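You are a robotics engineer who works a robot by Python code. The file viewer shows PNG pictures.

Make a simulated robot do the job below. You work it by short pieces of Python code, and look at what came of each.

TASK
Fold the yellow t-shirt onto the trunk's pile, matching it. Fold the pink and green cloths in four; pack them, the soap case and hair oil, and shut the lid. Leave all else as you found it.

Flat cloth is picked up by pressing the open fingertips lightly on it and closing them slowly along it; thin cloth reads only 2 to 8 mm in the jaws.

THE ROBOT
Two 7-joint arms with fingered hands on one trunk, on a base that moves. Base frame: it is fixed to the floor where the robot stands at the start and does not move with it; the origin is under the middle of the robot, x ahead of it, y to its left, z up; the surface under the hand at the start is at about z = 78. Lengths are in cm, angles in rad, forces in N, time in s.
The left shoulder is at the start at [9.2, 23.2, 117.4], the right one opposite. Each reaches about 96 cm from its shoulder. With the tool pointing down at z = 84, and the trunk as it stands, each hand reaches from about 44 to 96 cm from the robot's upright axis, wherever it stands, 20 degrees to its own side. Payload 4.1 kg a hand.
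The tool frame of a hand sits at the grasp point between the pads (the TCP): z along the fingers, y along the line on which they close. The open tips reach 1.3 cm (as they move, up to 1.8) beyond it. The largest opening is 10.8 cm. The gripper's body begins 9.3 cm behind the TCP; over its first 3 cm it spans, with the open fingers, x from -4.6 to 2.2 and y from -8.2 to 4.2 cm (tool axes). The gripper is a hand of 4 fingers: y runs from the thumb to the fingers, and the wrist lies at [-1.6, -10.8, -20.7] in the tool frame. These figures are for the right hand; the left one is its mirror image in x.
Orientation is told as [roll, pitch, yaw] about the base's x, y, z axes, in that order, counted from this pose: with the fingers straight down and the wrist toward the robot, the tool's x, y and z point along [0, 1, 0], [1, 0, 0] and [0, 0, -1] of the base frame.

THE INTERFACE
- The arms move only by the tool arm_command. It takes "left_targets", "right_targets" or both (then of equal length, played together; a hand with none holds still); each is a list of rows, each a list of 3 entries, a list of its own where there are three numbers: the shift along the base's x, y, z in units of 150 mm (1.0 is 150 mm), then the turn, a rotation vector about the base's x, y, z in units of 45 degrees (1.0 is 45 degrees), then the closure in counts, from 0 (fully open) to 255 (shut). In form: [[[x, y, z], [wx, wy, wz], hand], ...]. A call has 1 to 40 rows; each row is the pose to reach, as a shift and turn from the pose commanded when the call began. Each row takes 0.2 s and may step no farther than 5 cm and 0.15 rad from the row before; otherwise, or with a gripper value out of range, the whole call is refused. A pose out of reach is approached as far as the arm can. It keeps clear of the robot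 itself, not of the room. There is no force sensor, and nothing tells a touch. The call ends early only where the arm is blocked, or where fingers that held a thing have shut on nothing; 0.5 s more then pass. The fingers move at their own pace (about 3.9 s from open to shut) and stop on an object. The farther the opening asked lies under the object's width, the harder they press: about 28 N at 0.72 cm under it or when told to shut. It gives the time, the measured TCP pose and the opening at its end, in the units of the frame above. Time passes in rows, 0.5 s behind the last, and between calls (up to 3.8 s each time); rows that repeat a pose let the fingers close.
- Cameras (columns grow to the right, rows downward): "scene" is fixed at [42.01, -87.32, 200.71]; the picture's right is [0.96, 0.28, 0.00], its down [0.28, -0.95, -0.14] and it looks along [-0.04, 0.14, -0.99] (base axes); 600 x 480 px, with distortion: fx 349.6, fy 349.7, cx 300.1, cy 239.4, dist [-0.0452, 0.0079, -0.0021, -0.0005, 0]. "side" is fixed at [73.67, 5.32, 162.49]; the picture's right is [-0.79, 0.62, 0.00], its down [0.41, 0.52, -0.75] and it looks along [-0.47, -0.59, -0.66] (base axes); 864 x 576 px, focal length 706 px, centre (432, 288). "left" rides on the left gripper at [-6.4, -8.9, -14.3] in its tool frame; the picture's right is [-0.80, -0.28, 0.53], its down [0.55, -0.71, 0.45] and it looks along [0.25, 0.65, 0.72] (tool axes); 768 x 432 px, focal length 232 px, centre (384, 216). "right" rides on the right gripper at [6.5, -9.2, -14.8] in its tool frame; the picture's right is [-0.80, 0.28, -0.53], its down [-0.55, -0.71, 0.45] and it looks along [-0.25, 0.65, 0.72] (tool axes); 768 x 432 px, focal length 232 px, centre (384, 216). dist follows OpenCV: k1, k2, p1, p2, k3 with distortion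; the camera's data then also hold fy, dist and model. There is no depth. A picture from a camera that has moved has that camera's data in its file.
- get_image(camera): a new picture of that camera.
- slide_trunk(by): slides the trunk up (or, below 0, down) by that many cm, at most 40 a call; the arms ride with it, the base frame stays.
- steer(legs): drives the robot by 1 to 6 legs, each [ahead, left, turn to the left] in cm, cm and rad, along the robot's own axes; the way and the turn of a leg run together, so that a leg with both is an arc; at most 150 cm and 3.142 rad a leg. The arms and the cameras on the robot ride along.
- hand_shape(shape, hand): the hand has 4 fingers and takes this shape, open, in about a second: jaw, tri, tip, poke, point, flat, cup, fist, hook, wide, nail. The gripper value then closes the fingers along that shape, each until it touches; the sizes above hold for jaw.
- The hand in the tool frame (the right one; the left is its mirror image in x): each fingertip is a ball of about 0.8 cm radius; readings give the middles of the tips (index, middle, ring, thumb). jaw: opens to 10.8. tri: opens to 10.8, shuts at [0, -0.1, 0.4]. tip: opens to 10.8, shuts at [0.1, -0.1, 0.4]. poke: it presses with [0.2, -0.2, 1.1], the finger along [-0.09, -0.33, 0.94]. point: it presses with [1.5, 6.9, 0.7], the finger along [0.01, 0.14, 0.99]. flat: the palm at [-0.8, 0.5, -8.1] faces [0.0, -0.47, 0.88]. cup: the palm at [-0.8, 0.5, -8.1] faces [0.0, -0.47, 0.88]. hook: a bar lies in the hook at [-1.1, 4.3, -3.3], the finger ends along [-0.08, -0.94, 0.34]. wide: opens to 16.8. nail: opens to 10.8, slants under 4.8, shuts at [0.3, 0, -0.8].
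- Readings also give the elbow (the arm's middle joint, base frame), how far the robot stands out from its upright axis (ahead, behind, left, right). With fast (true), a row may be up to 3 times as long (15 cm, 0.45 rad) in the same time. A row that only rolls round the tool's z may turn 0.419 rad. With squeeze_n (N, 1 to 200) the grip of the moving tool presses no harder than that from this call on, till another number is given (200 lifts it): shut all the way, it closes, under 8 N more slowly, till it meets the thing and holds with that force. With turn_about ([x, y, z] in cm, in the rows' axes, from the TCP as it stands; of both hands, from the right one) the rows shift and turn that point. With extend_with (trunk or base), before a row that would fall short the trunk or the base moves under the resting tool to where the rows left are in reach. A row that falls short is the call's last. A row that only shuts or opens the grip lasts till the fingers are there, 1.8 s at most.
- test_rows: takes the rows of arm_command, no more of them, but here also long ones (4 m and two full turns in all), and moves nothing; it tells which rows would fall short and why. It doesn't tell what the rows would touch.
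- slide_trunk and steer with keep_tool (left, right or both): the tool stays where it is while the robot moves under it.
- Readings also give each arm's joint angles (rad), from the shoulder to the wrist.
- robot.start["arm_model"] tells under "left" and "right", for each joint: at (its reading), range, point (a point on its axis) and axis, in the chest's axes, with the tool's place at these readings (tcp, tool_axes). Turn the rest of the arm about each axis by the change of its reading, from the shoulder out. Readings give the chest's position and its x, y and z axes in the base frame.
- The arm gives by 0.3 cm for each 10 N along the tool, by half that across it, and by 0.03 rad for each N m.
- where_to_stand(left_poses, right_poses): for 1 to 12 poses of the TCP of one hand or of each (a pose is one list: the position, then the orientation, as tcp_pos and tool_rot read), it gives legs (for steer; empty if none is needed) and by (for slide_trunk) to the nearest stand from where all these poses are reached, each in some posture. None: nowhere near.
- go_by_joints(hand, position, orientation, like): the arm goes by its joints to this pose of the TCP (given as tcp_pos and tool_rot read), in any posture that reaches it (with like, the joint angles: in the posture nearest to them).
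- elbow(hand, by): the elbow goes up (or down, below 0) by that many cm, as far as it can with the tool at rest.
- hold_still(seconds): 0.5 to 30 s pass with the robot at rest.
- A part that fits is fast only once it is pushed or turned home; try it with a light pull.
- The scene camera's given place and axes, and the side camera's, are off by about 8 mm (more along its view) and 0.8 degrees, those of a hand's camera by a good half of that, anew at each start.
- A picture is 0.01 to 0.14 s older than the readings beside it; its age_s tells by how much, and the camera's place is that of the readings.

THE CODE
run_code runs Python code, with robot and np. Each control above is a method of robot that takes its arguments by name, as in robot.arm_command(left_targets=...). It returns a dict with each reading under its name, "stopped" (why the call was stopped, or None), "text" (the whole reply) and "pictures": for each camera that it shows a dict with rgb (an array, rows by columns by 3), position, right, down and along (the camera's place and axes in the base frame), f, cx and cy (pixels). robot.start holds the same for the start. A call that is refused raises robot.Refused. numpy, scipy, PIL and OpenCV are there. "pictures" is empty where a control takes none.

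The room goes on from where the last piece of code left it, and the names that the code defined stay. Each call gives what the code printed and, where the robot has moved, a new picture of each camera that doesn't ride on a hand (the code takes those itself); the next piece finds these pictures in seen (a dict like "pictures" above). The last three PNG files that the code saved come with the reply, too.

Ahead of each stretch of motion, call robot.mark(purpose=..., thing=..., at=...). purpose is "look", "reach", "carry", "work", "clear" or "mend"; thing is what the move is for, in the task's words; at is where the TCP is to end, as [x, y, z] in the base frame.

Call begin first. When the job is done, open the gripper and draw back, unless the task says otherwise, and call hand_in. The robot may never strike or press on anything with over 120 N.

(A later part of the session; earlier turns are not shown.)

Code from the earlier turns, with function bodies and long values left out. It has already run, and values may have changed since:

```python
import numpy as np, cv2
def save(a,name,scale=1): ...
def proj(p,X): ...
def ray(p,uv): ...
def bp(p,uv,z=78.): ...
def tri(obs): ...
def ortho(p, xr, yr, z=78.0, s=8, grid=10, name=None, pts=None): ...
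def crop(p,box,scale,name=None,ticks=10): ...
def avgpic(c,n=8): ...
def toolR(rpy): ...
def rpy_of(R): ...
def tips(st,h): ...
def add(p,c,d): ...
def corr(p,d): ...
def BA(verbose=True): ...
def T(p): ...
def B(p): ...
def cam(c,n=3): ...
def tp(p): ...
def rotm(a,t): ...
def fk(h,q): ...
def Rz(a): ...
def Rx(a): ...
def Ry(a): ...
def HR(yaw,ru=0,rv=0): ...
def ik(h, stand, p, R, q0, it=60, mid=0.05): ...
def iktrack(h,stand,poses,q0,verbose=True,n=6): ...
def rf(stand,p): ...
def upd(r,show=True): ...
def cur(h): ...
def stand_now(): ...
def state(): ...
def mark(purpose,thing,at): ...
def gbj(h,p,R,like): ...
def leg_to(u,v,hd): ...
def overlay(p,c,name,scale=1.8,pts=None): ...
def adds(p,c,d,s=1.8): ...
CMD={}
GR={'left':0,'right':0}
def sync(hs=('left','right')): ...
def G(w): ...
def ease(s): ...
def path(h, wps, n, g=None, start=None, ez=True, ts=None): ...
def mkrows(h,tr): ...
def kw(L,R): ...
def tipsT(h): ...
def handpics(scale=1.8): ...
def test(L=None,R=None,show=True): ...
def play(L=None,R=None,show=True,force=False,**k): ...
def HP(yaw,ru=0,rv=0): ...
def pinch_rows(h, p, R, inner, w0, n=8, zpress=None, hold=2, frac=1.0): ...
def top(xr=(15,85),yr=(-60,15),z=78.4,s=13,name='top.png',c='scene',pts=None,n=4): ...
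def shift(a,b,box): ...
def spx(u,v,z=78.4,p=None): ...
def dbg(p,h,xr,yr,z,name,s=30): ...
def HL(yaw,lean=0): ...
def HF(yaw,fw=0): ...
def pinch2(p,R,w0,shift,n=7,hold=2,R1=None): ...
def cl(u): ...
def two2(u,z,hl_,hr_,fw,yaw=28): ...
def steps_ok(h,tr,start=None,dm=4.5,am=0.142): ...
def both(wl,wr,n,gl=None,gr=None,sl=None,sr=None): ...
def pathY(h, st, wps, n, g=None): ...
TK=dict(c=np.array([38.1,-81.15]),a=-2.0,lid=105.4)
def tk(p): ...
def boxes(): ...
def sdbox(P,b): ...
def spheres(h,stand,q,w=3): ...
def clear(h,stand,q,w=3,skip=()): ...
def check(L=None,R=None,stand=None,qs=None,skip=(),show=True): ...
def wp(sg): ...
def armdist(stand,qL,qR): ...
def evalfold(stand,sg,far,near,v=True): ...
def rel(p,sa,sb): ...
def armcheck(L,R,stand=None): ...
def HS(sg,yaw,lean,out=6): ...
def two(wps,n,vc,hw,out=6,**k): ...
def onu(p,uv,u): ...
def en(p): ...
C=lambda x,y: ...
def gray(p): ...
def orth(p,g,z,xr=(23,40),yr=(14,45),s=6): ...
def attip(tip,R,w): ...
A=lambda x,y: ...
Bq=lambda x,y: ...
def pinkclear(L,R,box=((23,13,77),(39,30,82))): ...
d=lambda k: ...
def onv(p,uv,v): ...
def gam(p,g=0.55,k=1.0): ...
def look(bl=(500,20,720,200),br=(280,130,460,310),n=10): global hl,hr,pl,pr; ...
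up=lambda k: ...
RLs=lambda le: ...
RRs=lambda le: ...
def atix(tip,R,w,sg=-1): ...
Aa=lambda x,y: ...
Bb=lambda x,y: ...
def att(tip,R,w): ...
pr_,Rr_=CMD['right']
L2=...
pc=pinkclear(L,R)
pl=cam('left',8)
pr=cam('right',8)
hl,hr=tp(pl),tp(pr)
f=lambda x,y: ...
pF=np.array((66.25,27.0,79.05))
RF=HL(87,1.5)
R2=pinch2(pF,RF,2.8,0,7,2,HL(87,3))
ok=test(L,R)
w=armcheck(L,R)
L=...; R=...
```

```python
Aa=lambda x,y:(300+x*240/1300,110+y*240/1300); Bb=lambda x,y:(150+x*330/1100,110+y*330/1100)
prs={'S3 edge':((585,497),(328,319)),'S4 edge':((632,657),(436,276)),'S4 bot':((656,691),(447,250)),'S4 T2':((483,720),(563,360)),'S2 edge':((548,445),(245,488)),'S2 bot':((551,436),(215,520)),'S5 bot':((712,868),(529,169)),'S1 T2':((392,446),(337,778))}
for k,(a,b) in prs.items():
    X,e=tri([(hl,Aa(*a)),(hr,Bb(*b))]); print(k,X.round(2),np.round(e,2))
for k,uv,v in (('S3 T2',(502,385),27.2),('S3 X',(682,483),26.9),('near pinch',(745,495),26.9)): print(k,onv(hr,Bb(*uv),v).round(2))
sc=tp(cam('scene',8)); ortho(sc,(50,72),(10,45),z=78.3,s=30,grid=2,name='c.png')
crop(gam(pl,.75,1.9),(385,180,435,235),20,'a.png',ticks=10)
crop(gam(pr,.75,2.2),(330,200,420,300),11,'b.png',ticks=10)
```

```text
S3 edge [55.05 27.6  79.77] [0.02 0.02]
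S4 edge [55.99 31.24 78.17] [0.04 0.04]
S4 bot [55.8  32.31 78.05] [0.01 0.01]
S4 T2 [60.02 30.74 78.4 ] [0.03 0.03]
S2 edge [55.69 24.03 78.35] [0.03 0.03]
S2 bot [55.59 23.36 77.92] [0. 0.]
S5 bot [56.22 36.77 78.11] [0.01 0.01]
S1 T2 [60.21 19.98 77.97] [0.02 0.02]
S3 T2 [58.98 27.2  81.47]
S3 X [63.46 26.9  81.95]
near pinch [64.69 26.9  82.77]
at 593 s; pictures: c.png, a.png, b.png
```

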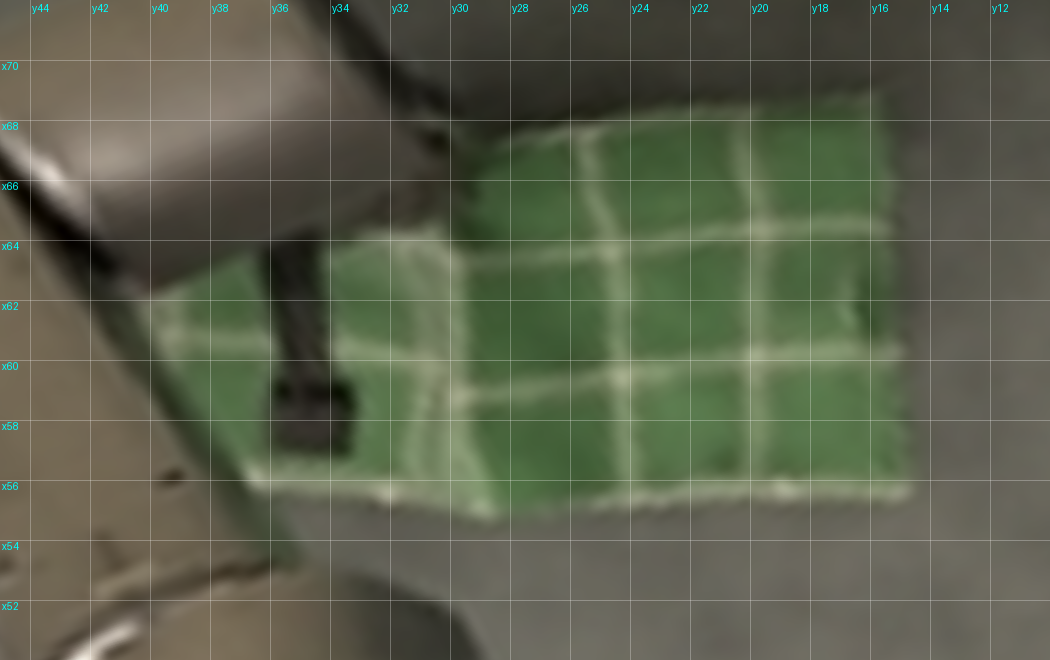

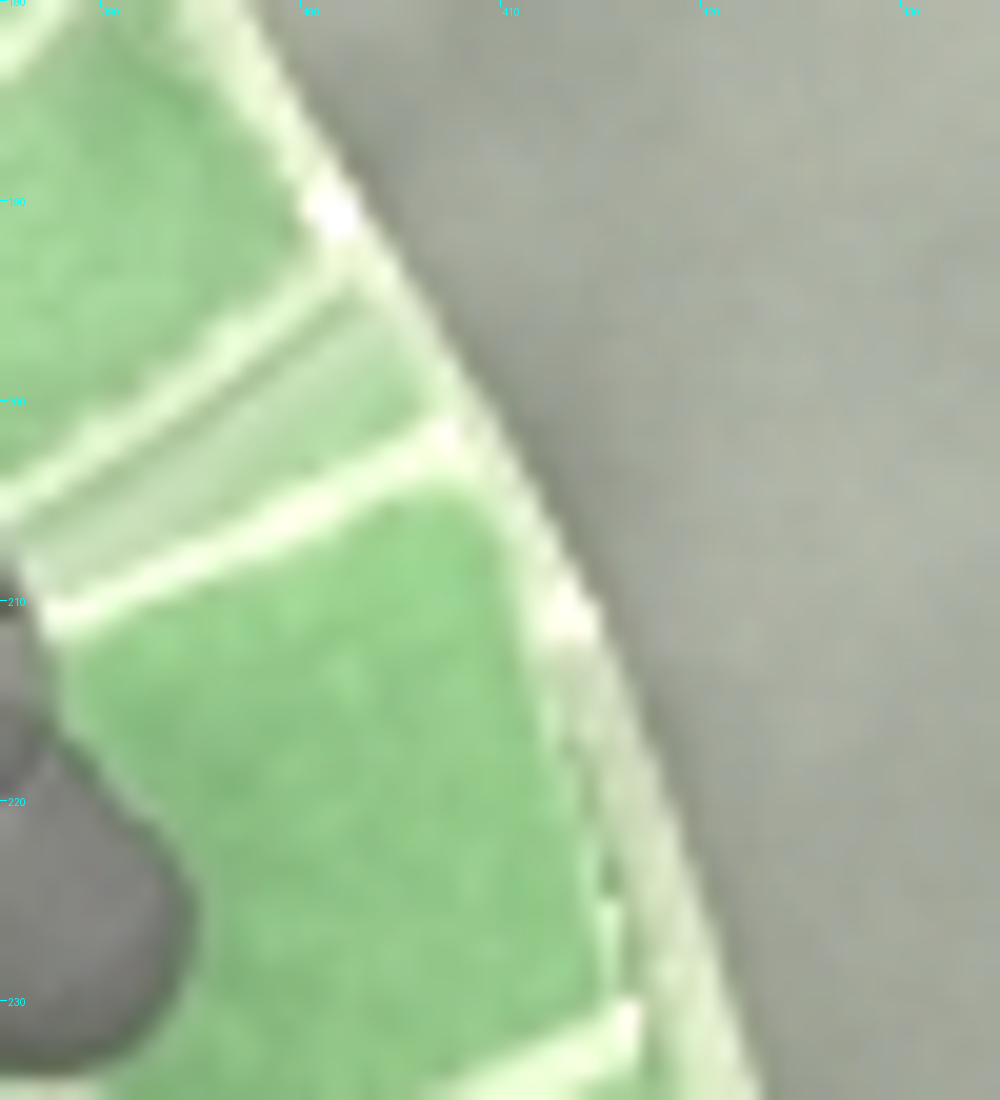

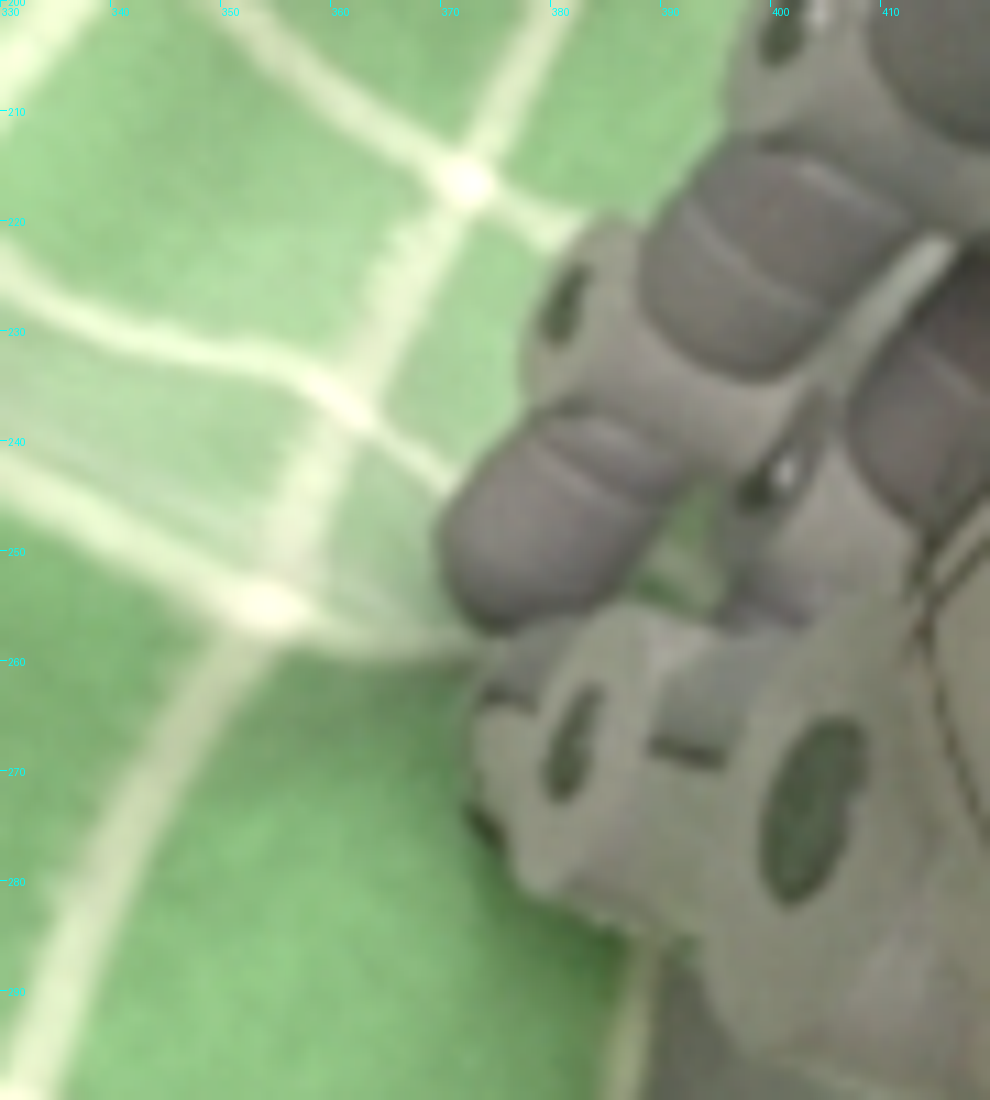

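```python
pr_,Rr_=CMD['right']
for uL,tl in ((59.6,12),(59.6,18),(60.2,18),(59,12)):
    RG=HL(-93,1); pG=np.array((uL,27.45,79.05))
    L,R=both([((uL-1.2,31,86.5),HL(-92,0)),((uL-.3,27.7,83.6),RG),(pG,RG)],[(pr_,Ry(tl)@Rr_)],14,gl=G(5),gr=255)
    R=path('right',[(pr_,Ry(tl)@Rr_)],7,255); R+=[R[-1]]*(len(L)-7)
    print(uL,tl,test(L,R,False),(Ry(tl)@Rr_)[:,2].round(2)); armcheck(L,R)
```

```text
59.6 12 True [-0.21  0.03 -0.98]
 arms (0.0, 'palm', 'finger', 13)
TEST: right hand would fall short: row 5, 6, 7, 8, 9, 10, 11, 12, 13, 14 (row 5: the arm is stretched; short by 0.0 cm and 0.052 rad; the last pose is in reach with the trunk moved by -5.0 cm; with extend_with the robot looks for a place from which the rows are in reach)
59.6 18 False [-0.31  0.03 -0.95]
 arms (-1.2, 'palm', 'finger', 12)
TEST: right hand would fall short: row 5, 6, 7, 8, 9, 10, 11, 12, 13, 14 (row 5: the arm is stretched; short by 0.0 cm and 0.052 rad; the last pose is in reach with the trunk moved by -5.0 cm; with extend_with the robot looks for a place from which the rows are in reach)
60.2 18 False [-0.31  0.03 -0.95]
 arms (-1.8, 'palm', 'finger', 13)
59 12 True [-0.21  0.03 -0.98]
 arms (0.6, 'palm', 'finger', 12)
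at 593 s; pictures: scene, side
```

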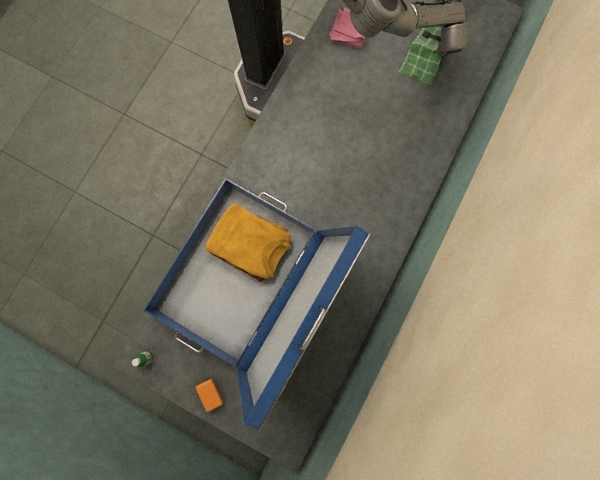

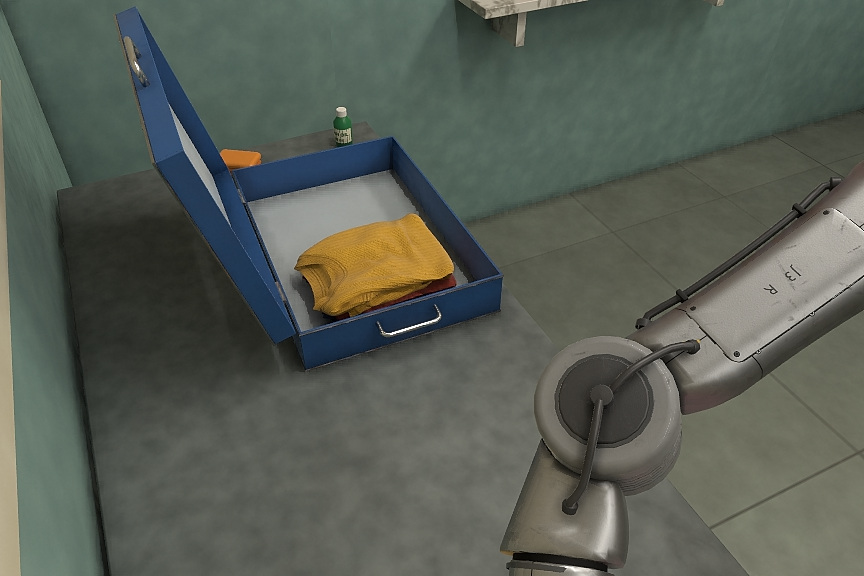

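```python
RG=HL(-92,1); pG=np.array((57.3,27.6,79.03))
mark('reach','green cloth: middle of the free edges',pG)
L,R=both([((56.6,31.5,86),HL(-91,0)),((57.1,27.9,83.2),RG),(pG,RG)],[(pr_,Ry(4)@Rr_)],14,gl=G(5.5),gr=255)
R=path('right',[(pr_,Ry(4)@Rr_)],7,255)
L+=pinch2(pG,RG,5.5,0,12,2,HL(-92,3)); R+=[R[-1]]*(len(L)-7)
ok=test(L,R); c=check(L,R); w=armcheck(L,R)
if ok and w[0]>.8:
    play(L,R,squeeze_n=16); print(tipsT('left'))
    look((300,150,540,370),(150,110,480,420))
```

```text
TEST: every row is in reach
 check left (6.8, 'palm', 'table', 13) min|q6| 0.79 end q [ 0.8   0.51 -1.21  1.34  1.57 -0.79 -0.98] elb [ 35.  59. 114.] err 0.0
 check right (10.0, 'palm', 'table', 4) min|q6| 0.65 end q [ 1.07  0.25 -1.33  0.84  1.9  -0.78 -1.02] elb [ 43.  -1. 119.] err 0.0
 arms (1.5, 'palm', 'palm', 10)
t 599.5 stopped None stand [ -0.52  22.04   1.84 136.13]
  left [57.23 27.48 79.25] rpy [  0.   -3.3 -91.8] w 1.11 q [ 0.81  0.51 -1.22  1.36  1.56 -0.78 -0.96] elb [ 35.  59. 114.]
  right [65.95 26.95 82.41] rpy [ 3.8 -1.8 87.1] w 0.29 q [ 1.1   0.28 -1.4   0.89  1.96 -0.74 -1.02] elb [ 43.  -2. 120.]
   left meas-cmd [-0.07 -0.12  0.22] tips [[-0.85, 1.07, 0.35], [1.0, 1.23, 0.28], [2.68, 0.97, 0.03], [-0.24, -0.49, -0.05]]
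   right meas-cmd [-0.   -0.05  0.06] tips [[0.92, 1.04, 0.38], [-0.99, 0.36, 0.26], [-2.73, 0.44, -0.02], [0.18, -0.32, 0.06]]
[[56.35 26.42 78.96]
 [58.19 26.21 79.04]
 [59.88 26.43 79.28]
 [57.   27.98 79.27]]
at 600 s; pictures: scene, side, a.png, b.png
```

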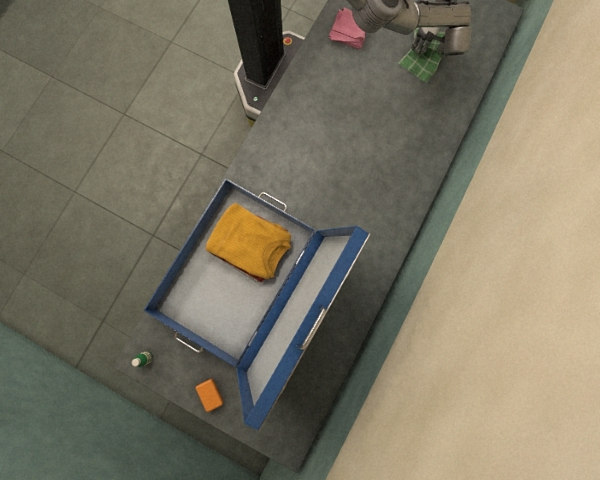

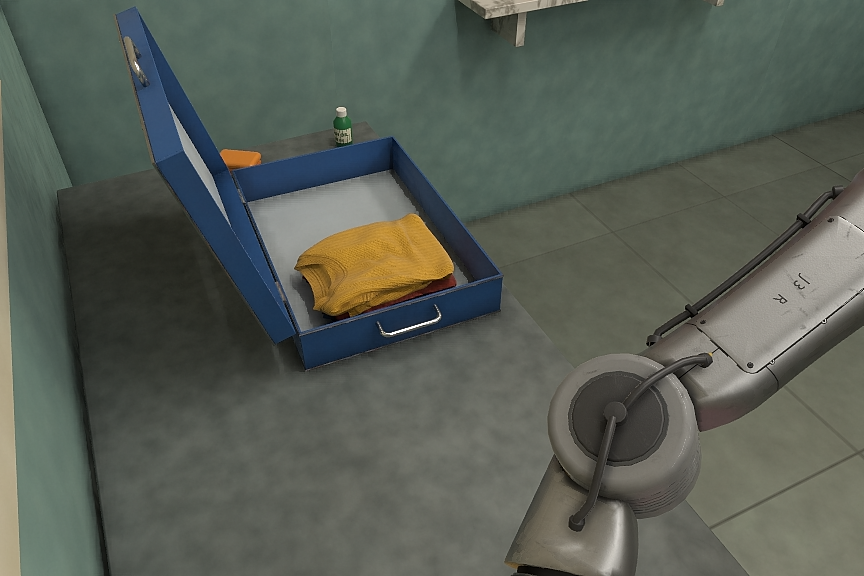

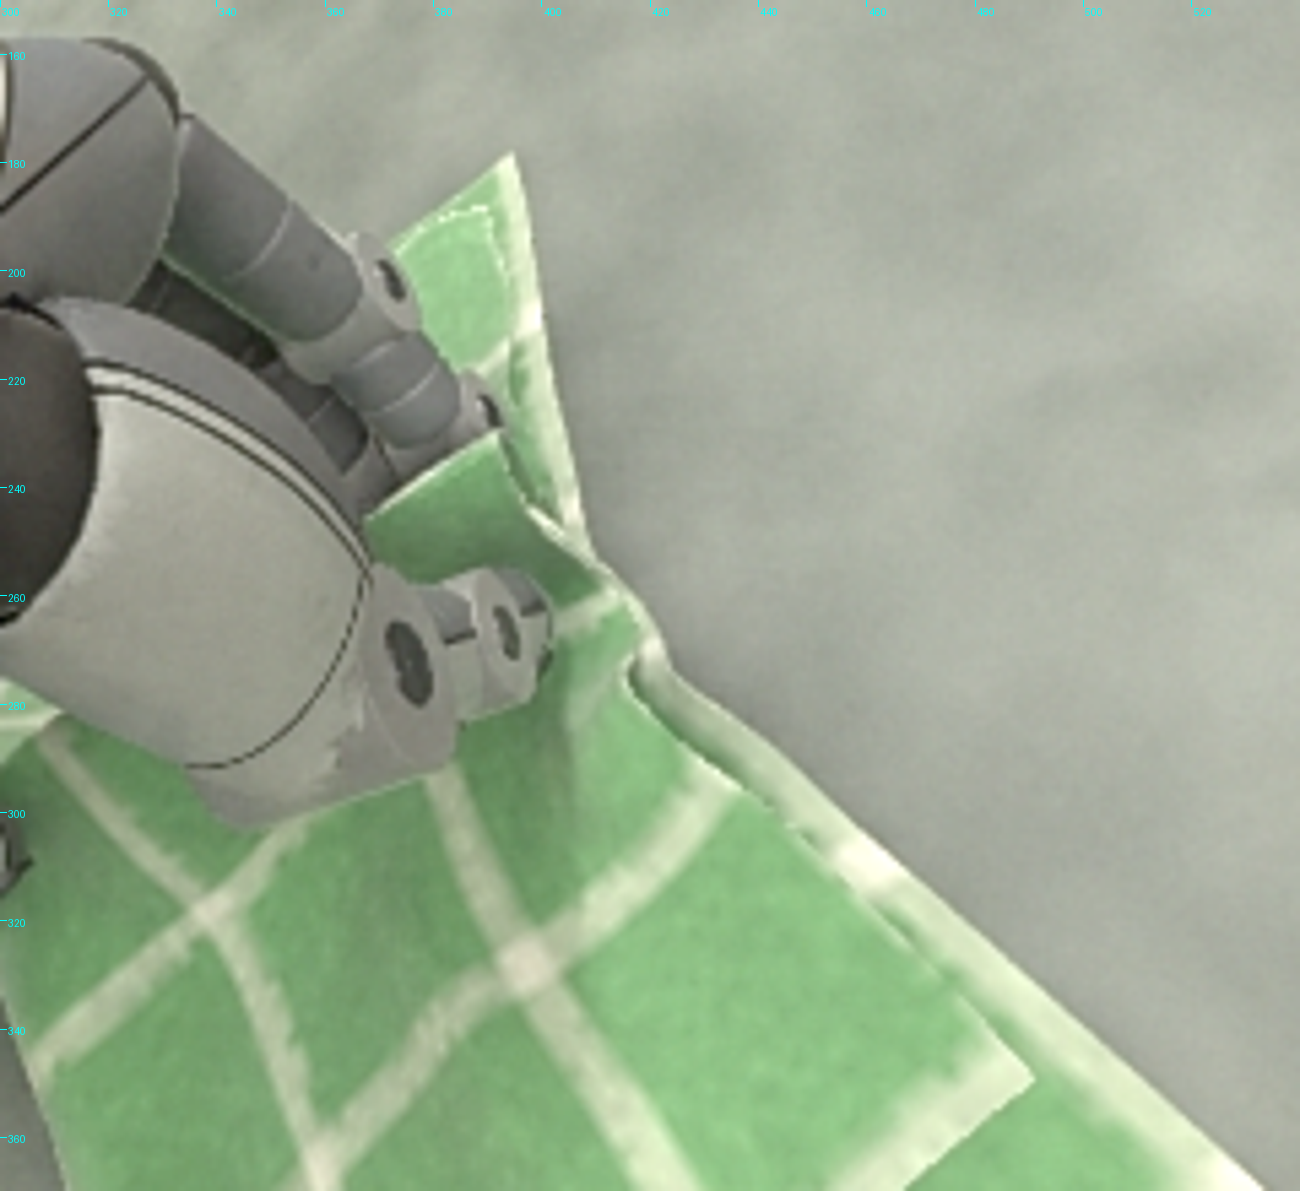

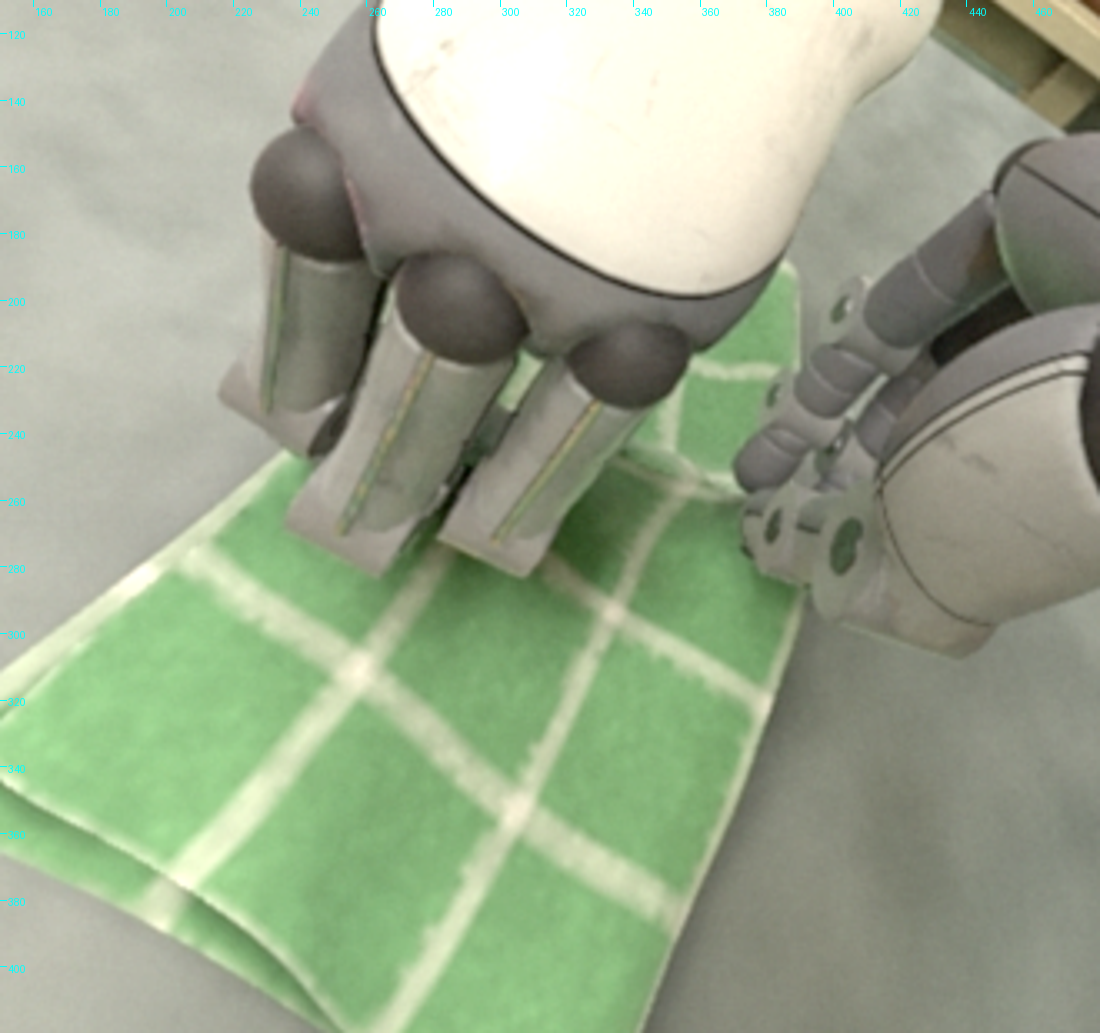

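```python
pl_,Rl_=CMD['left']; pr_,Rr_=CMD['right']
mark('work','green cloth: lift it by the middle so it folds in four',pr_+up(12.3))
L,R=both([(pl_+(0,0,12.7),HL(-92,0))],[(pr_+(0,0,12.2),HL(87,0))],15,gl=255,gr=255)
ok=test(L,R); c=check(L,R); w=armcheck(L,R)
if ok and w[0]>.8:
    play(L,R); print(tipsT('left'),tipsT('right'))
    look((300,170,560,420),(200,150,480,420))
    crop(en(cam('scene',8)),(385,0,475,100),10,'c.png',ticks=10)
```

```text
TEST: every row is in reach
 check left (7.1, 'palm', 'table', 0) min|q6| 0.79 end q [ 0.93  0.67 -1.2   1.68  1.48 -0.89 -0.64] elb [ 37.  64. 120.] err 0.0
 check right (10.3, 'palm', 'table', 0) min|q6| 0.64 end q [ 1.29  0.5  -1.53  1.34  1.81 -0.64 -0.6 ] elb [ 46.  -8. 129.] err 0.0
 arms (1.0, 'palm', 'palm', 13)
t 603.2 stopped None stand [ -0.52  22.04   1.84 136.13]
  left [57.26 27.49 91.72] rpy [  0.   -0.3 -91.8] w 0.99 q [ 0.94  0.67 -1.22  1.69  1.48 -0.88 -0.62] elb [ 37.  64. 121.]
  right [65.89 26.94 94.61] rpy [ 0.3  0.1 87. ] w 0.29 q [ 1.33  0.52 -1.58  1.37  1.85 -0.6  -0.6 ] elb [ 46.  -8. 130.]
   left meas-cmd [-0.04 -0.11 -0.01] tips [[-0.84, 1.06, 0.43], [0.97, 1.04, 0.34], [2.69, 0.8, 0.06], [-0.18, -0.48, 0.17]]
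   right meas-cmd [-0.06 -0.06  0.06] tips [[0.92, 1.04, 0.38], [-0.99, 0.36, 0.26], [-2.73, 0.44, -0.02], [0.18, -0.32, 0.06]]
[[56.39 26.45 91.3 ]
 [58.2  26.42 91.39]
 [59.92 26.6  91.66]
 [57.09 27.97 91.55]] [[65.02 28.03 94.23]
 [66.89 27.25 94.34]
 [68.64 27.24 94.62]
 [65.69 26.63 94.55]]
at 604 s; pictures: scene, side, a.png, b.png, c.png
```

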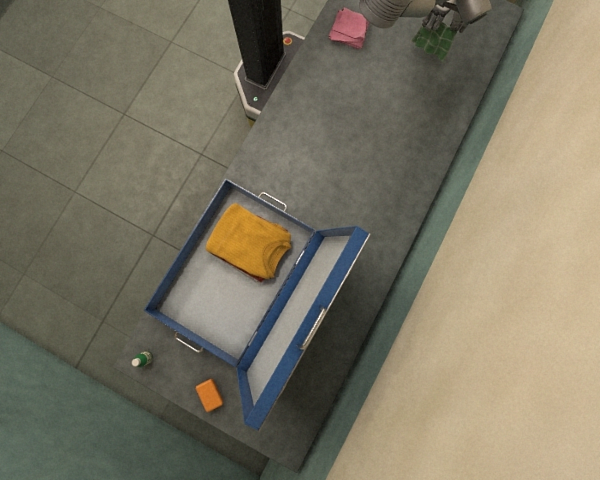

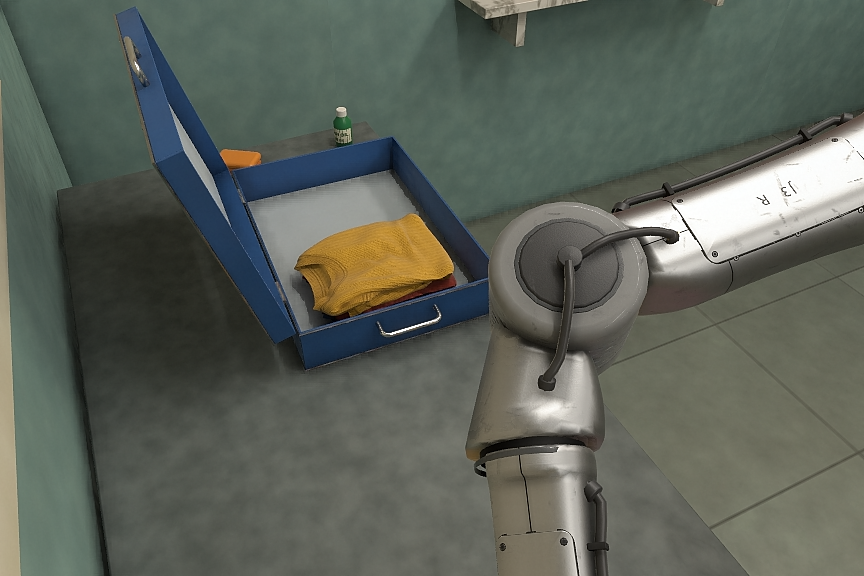

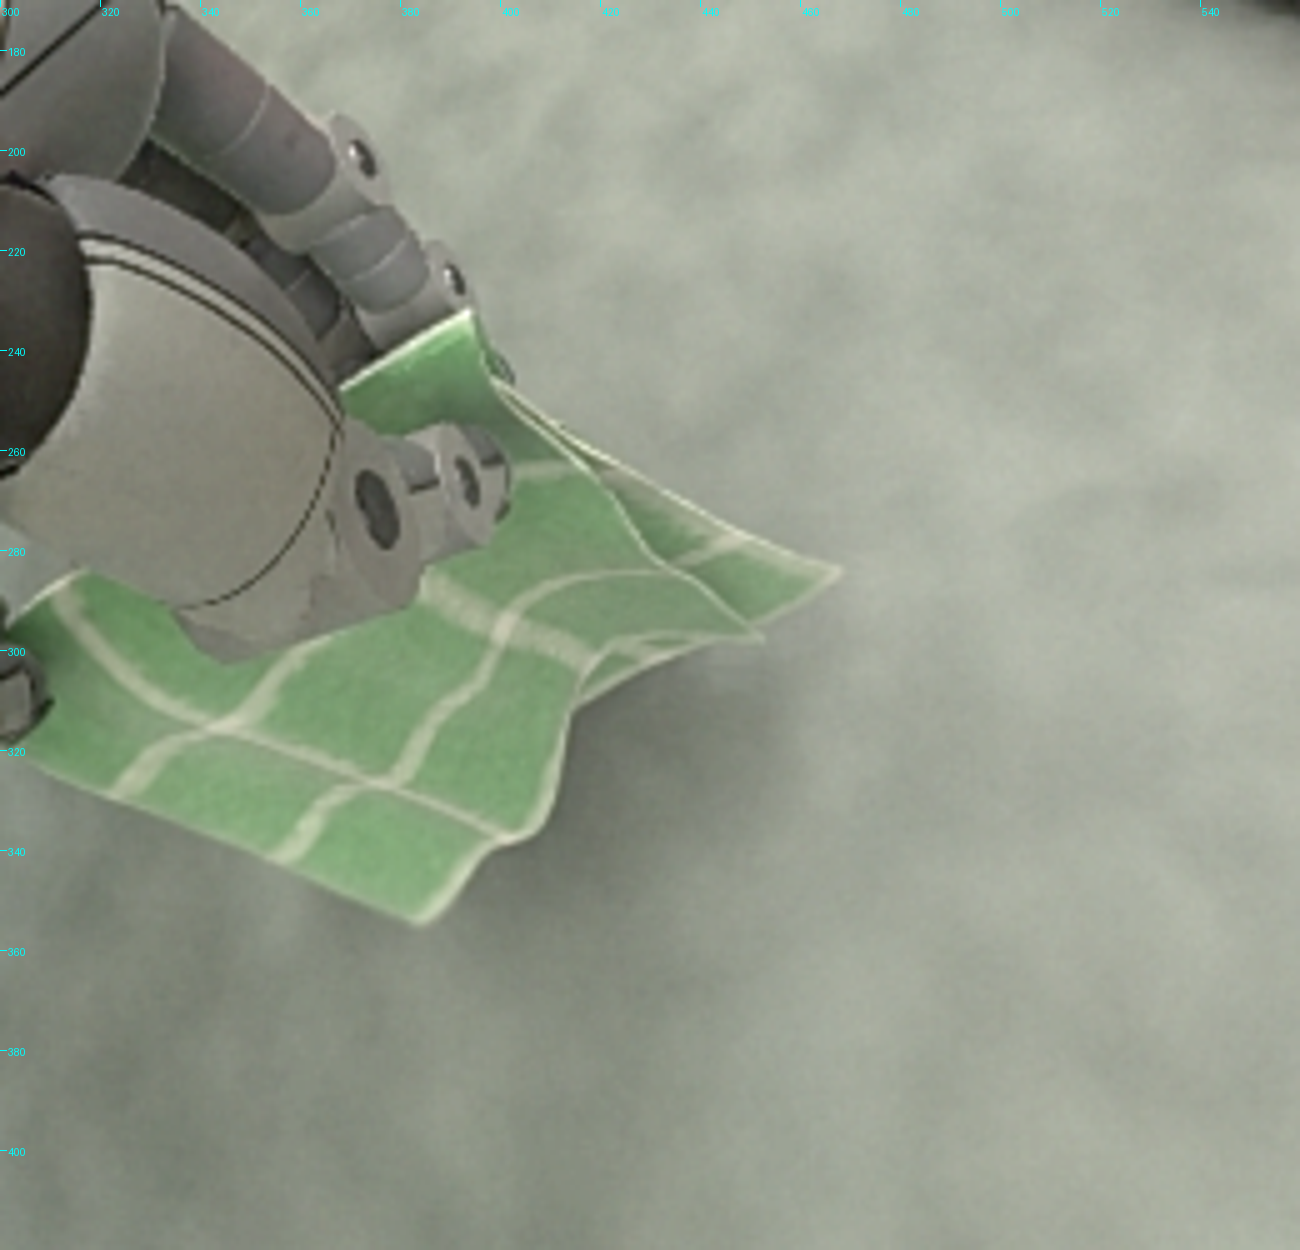

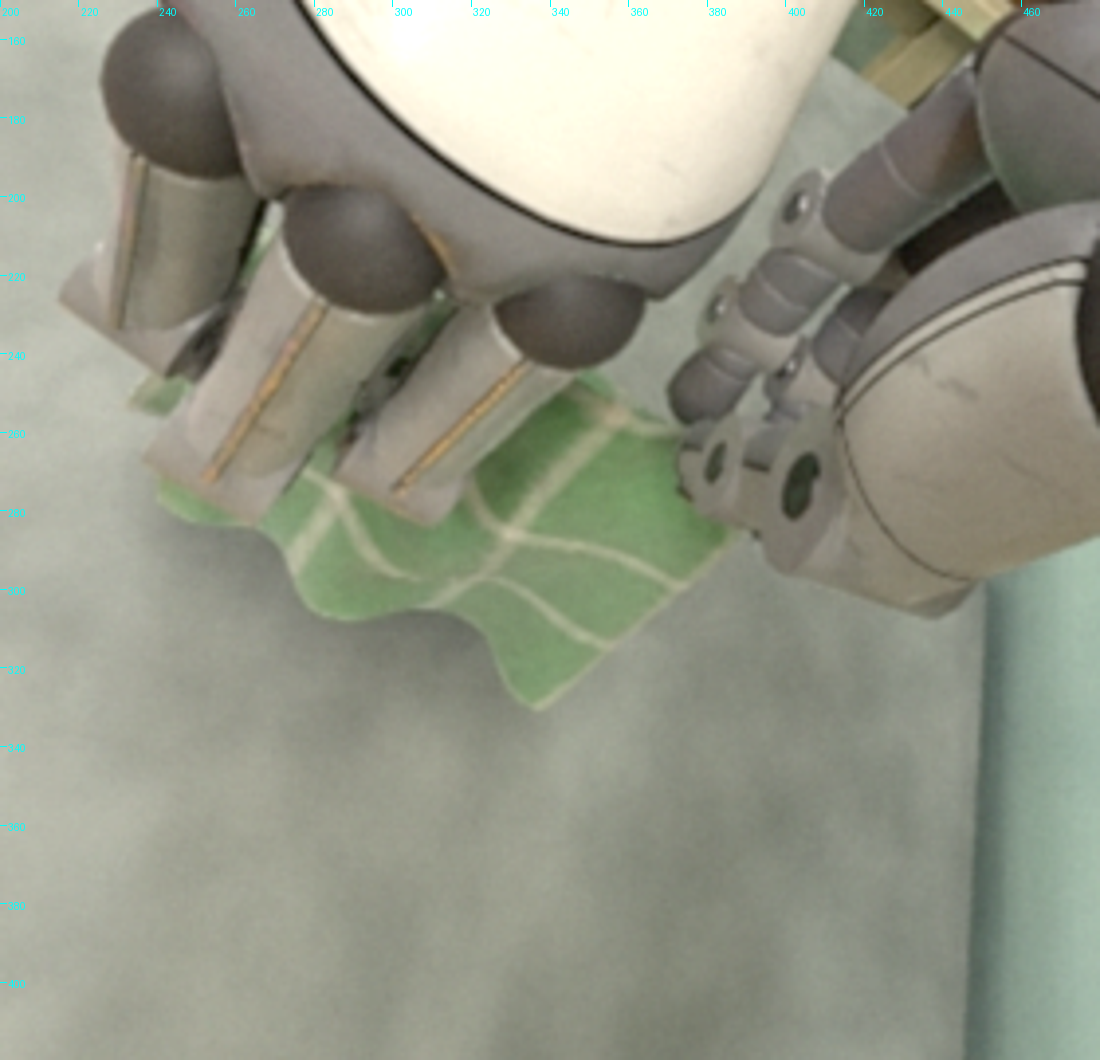

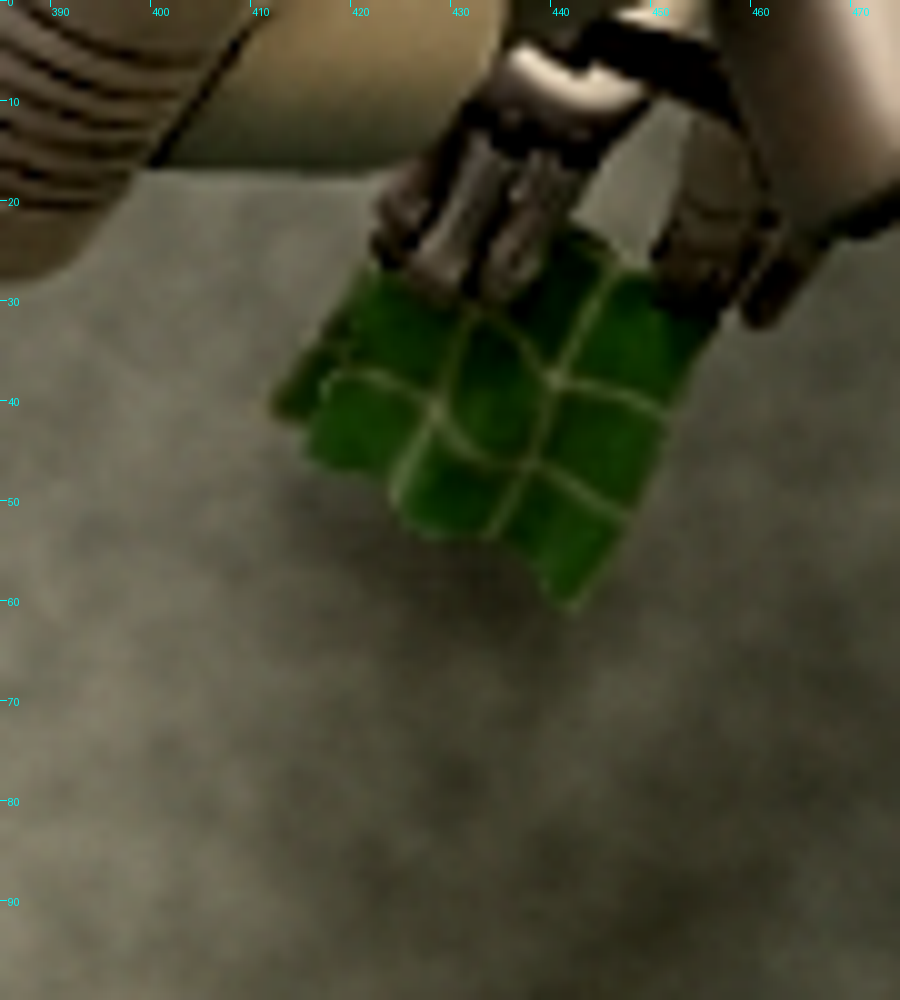

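```python
sc=tp(cam('scene',8))
Aa=lambda x,y:(300+x*260/1300,170+y*260/1300); Bb=lambda x,y:(200+x*280/1100,150+y*280/1100); Cc=lambda x,y:(385+x/10,y/10)
for k,o in {'R far':[(hr,Bb(540,708)),(sc,Cc(572,607))],'R X end':[(hr,Bb(428,607)),(sc,Cc(490,538))],'R T2 end':[(hr,Bb(292,565)),(sc,Cc(396,497))],'R near':[(hr,Bb(158,497)),(sc,Cc(305,452))],'inner near':[(hl,Aa(842,570)),(sc,Cc(272,410))],'inner near2':[(hl,Aa(842,570)),(hr,Bb(128,405))]}.items():
    X,e=tri(o); print(k,X.round(2),np.round(e,2))
def onu(p,uv,u):
    dd=ray(p,uv); return p['position']+dd*(u-p['position'][0])/dd[0]
print('L far',bp(hl,Aa(422,922),82.3).round(1),'L X',bp(hl,Aa(508,838),82.3).round(1),'L near',bp(hl,Aa(762,636),82.3).round(1))
print(TK)
```

```text
R far [68.19 24.23 82.01] [0.15 0.15]
R X end [64.22 25.66 81.54] [0.07 0.07]
R T2 end [60.33 25.18 81.86] [0.06 0.06]
R near [56.5  25.5  81.49] [0.08 0.08]
inner near [54.26 28.2  79.49] [0.19 0.19]
inner near2 [54.18 28.06 79.07] [0.06 0.06]
L far [65.6 31.1 82.3] L X [63.  30.5 82.3] L near [55.9 29.5 82.3]
{'c': array([ 38.1 , -81.15]), 'a': -2.0, 'lid': 105.4}
at 604 s; pictures: none, as the robot has not moved
```

```python
pl_,Rl_=CMD['left']; pr_,Rr_=CMD['right']; off=pr_-pl_; print(off)
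cL=np.array((42.8,24,101.8)); 
L,R=both([(pl_+(-3,-.5,5),Rl_),(cL,HL(-88,0))],[(pr_+(-3,-.5,5),Rr_),(cL+Rz(3.5)@off,HL(90,0))],13,gl=255,gr=255)
ok=test(L,R); c=check(L,R); w=armcheck(L,R)
qs={h:c[h][1] for h in c}
for v in (-40,-60,-75,-88):
    st=(-3,v,0,136.1); print(v,[clear(h,st,qs[h],1) for h in qs])
st=(-3,-86,0,136.1)
for h,o,Rh in(('left',np.zeros(3),HL(-91,0)),('right',Rz(1.6)@off,HL(89,0))):
    ps=[(np.array(p)+o,Rh) for p in((40.3,-81,101.8),(40.3,-82,91.5),(40.3,-87,89),(40.3,-91.5,80.5))]
    out=iktrack(h,st,ps,qs[h]); print([clear(h,st,o_[0],1) for o_ in out])
Lc,Rc=L,R
```

```text
[ 8.65 -0.6   2.82]
TEST: every row is in reach
 check left (20.2, 'palm', 'table', 0) min|q6| 0.89 end q [ 0.89  0.8  -1.22  2.3   1.07 -0.99  0.05] elb [ 35.  68. 122.] err 0.0
 check right (17.1, 'wrist', 'wall', 0) min|q6| 0.46 end q [ 1.49  0.82 -1.75  2.08  1.36 -0.47  0.07] elb [ 45. -17. 140.] err 0.0
 arms (1.0, 'palm', 'palm', 0)
-40 [(21.4, 'finger', 'lid'), (11.9, 'wrist', 'lid')]
-60 [(16.0, 'thumb', 'tleft'), (8.6, 'finger', 'lid')]
-75 [(15.6, 'finger', 'lid'), (8.1, 'finger', 'lid')]
-88 [(15.2, 'finger', 'lid'), (3.9, 'elbow', 'endwall')]
left [ 40.3 -81.  101.8] err 0.00 margin 0.17 q [ 0.87  0.92 -1.2   2.34  1.16 -0.95 -0.06] elbow [ 32. -38. 123.]
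left [ 40.3 -82.   91.5] err 0.00 margin 0.36 q [ 0.73  0.81 -1.29  2.16  1.01 -0.86 -0.17] elbow [ 30. -40. 117.]
left [ 40.3 -87.   89. ] err 0.00 margin 0.46 q [ 0.72  0.66 -1.31  2.05  0.92 -0.88 -0.13] elbow [ 31. -44. 114.]
left [ 40.3 -91.5  80.5] err 0.00 margin 0.73 q [ 0.66  0.48 -1.37  1.79  0.86 -0.79 -0.21] elbow [ 29. -50. 109.]
[(15.5, 'finger', 'lid'), (12.8, 'finger', 'lid'), (11.7, 'finger', 'back'), (8.3, 'palm', 'table')]
right [ 48.96 -81.36 104.62] err 0.00 margin 0.49 q [ 1.47  0.72 -1.68  2.03  1.33 -0.53  0.12] elbow [  42. -123.  138.]
right [ 48.96 -82.36  94.32] err 0.00 margin 0.62 q [ 1.26  0.65 -1.71  1.89  1.17 -0.49  0.06] elbow [  41. -123.  130.]
right [ 48.96 -87.36  91.82] err 0.00 margin 0.61 q [ 1.19  0.74 -1.71  1.9   1.21 -0.46 -0.07] elbow [  39. -127.  129.]
right [ 48.96 -91.86  83.32] err 0.00 margin 0.76 q [ 1.07  0.72 -1.74  1.75  1.3  -0.37 -0.3 ] elbow [  37. -127.  124.]
[(8.0, 'finger', 'lid'), (5.2, 'finger', 'lid'), (4.4, 'finger', 'lid'), (1.7, 'finger', 'back')]
at 604 s; pictures: scene, side
```

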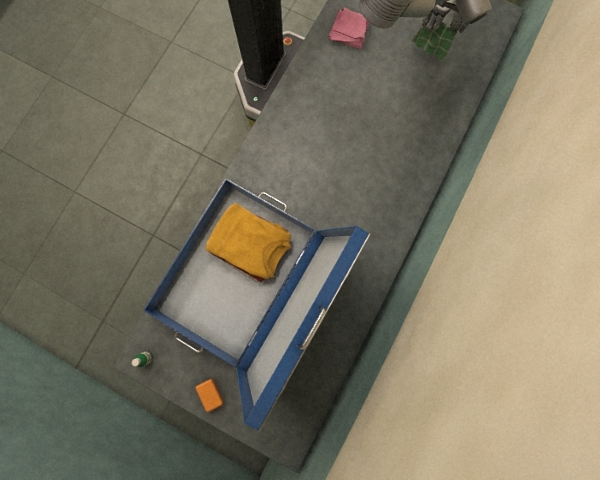

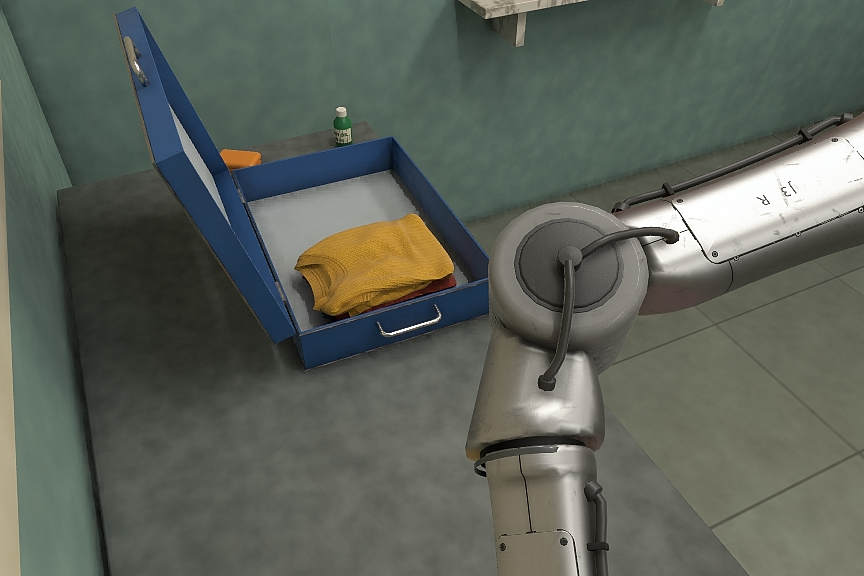

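```python
cL=np.array((44.4,24,101.8))
mark('carry','green cloth: to the trunk',(48.5,-82.5,104.6))
L,R=both([(pl_+(-3,-.5,5),Rl_),(cL,HL(-88.5,0))],[(pr_+(-3,-.5,5),Rr_),(cL+Rz(3.7)@off,HL(90.5,0))],12,gl=255,gr=255)
w=armcheck(L,R)
play(L,R,show=False)
upd(robot.steer(legs=[leg_to(-5,-82,0)])); sync()
print(cur('left')[0],cur('right')[0])
hl,hr=handpics()
```

```text
arms (1.0, 'palm', 'palm', 0)
t 613.6 stopped None stand [ -5.5  -82.     0.29 136.14]
  left [ 39.96 -81.77 101.85] rpy [  0.1  -0.2 -90.5] w 0.99 q [ 0.93  0.79 -1.22  2.26  1.11 -0.97  0.01] elb [ 32. -38. 122.]
  right [ 48.59 -82.   104.69] rpy [ 0.1  0.  88.5] w 0.29 q [ 1.54  0.82 -1.78  2.04  1.46 -0.44 -0.02] elb [  39. -122.  141.]
[ 39.96 -81.77 101.85] [ 48.59 -82.   104.69]
at 615 s; pictures: scene, side, hl.png, hr.png
```

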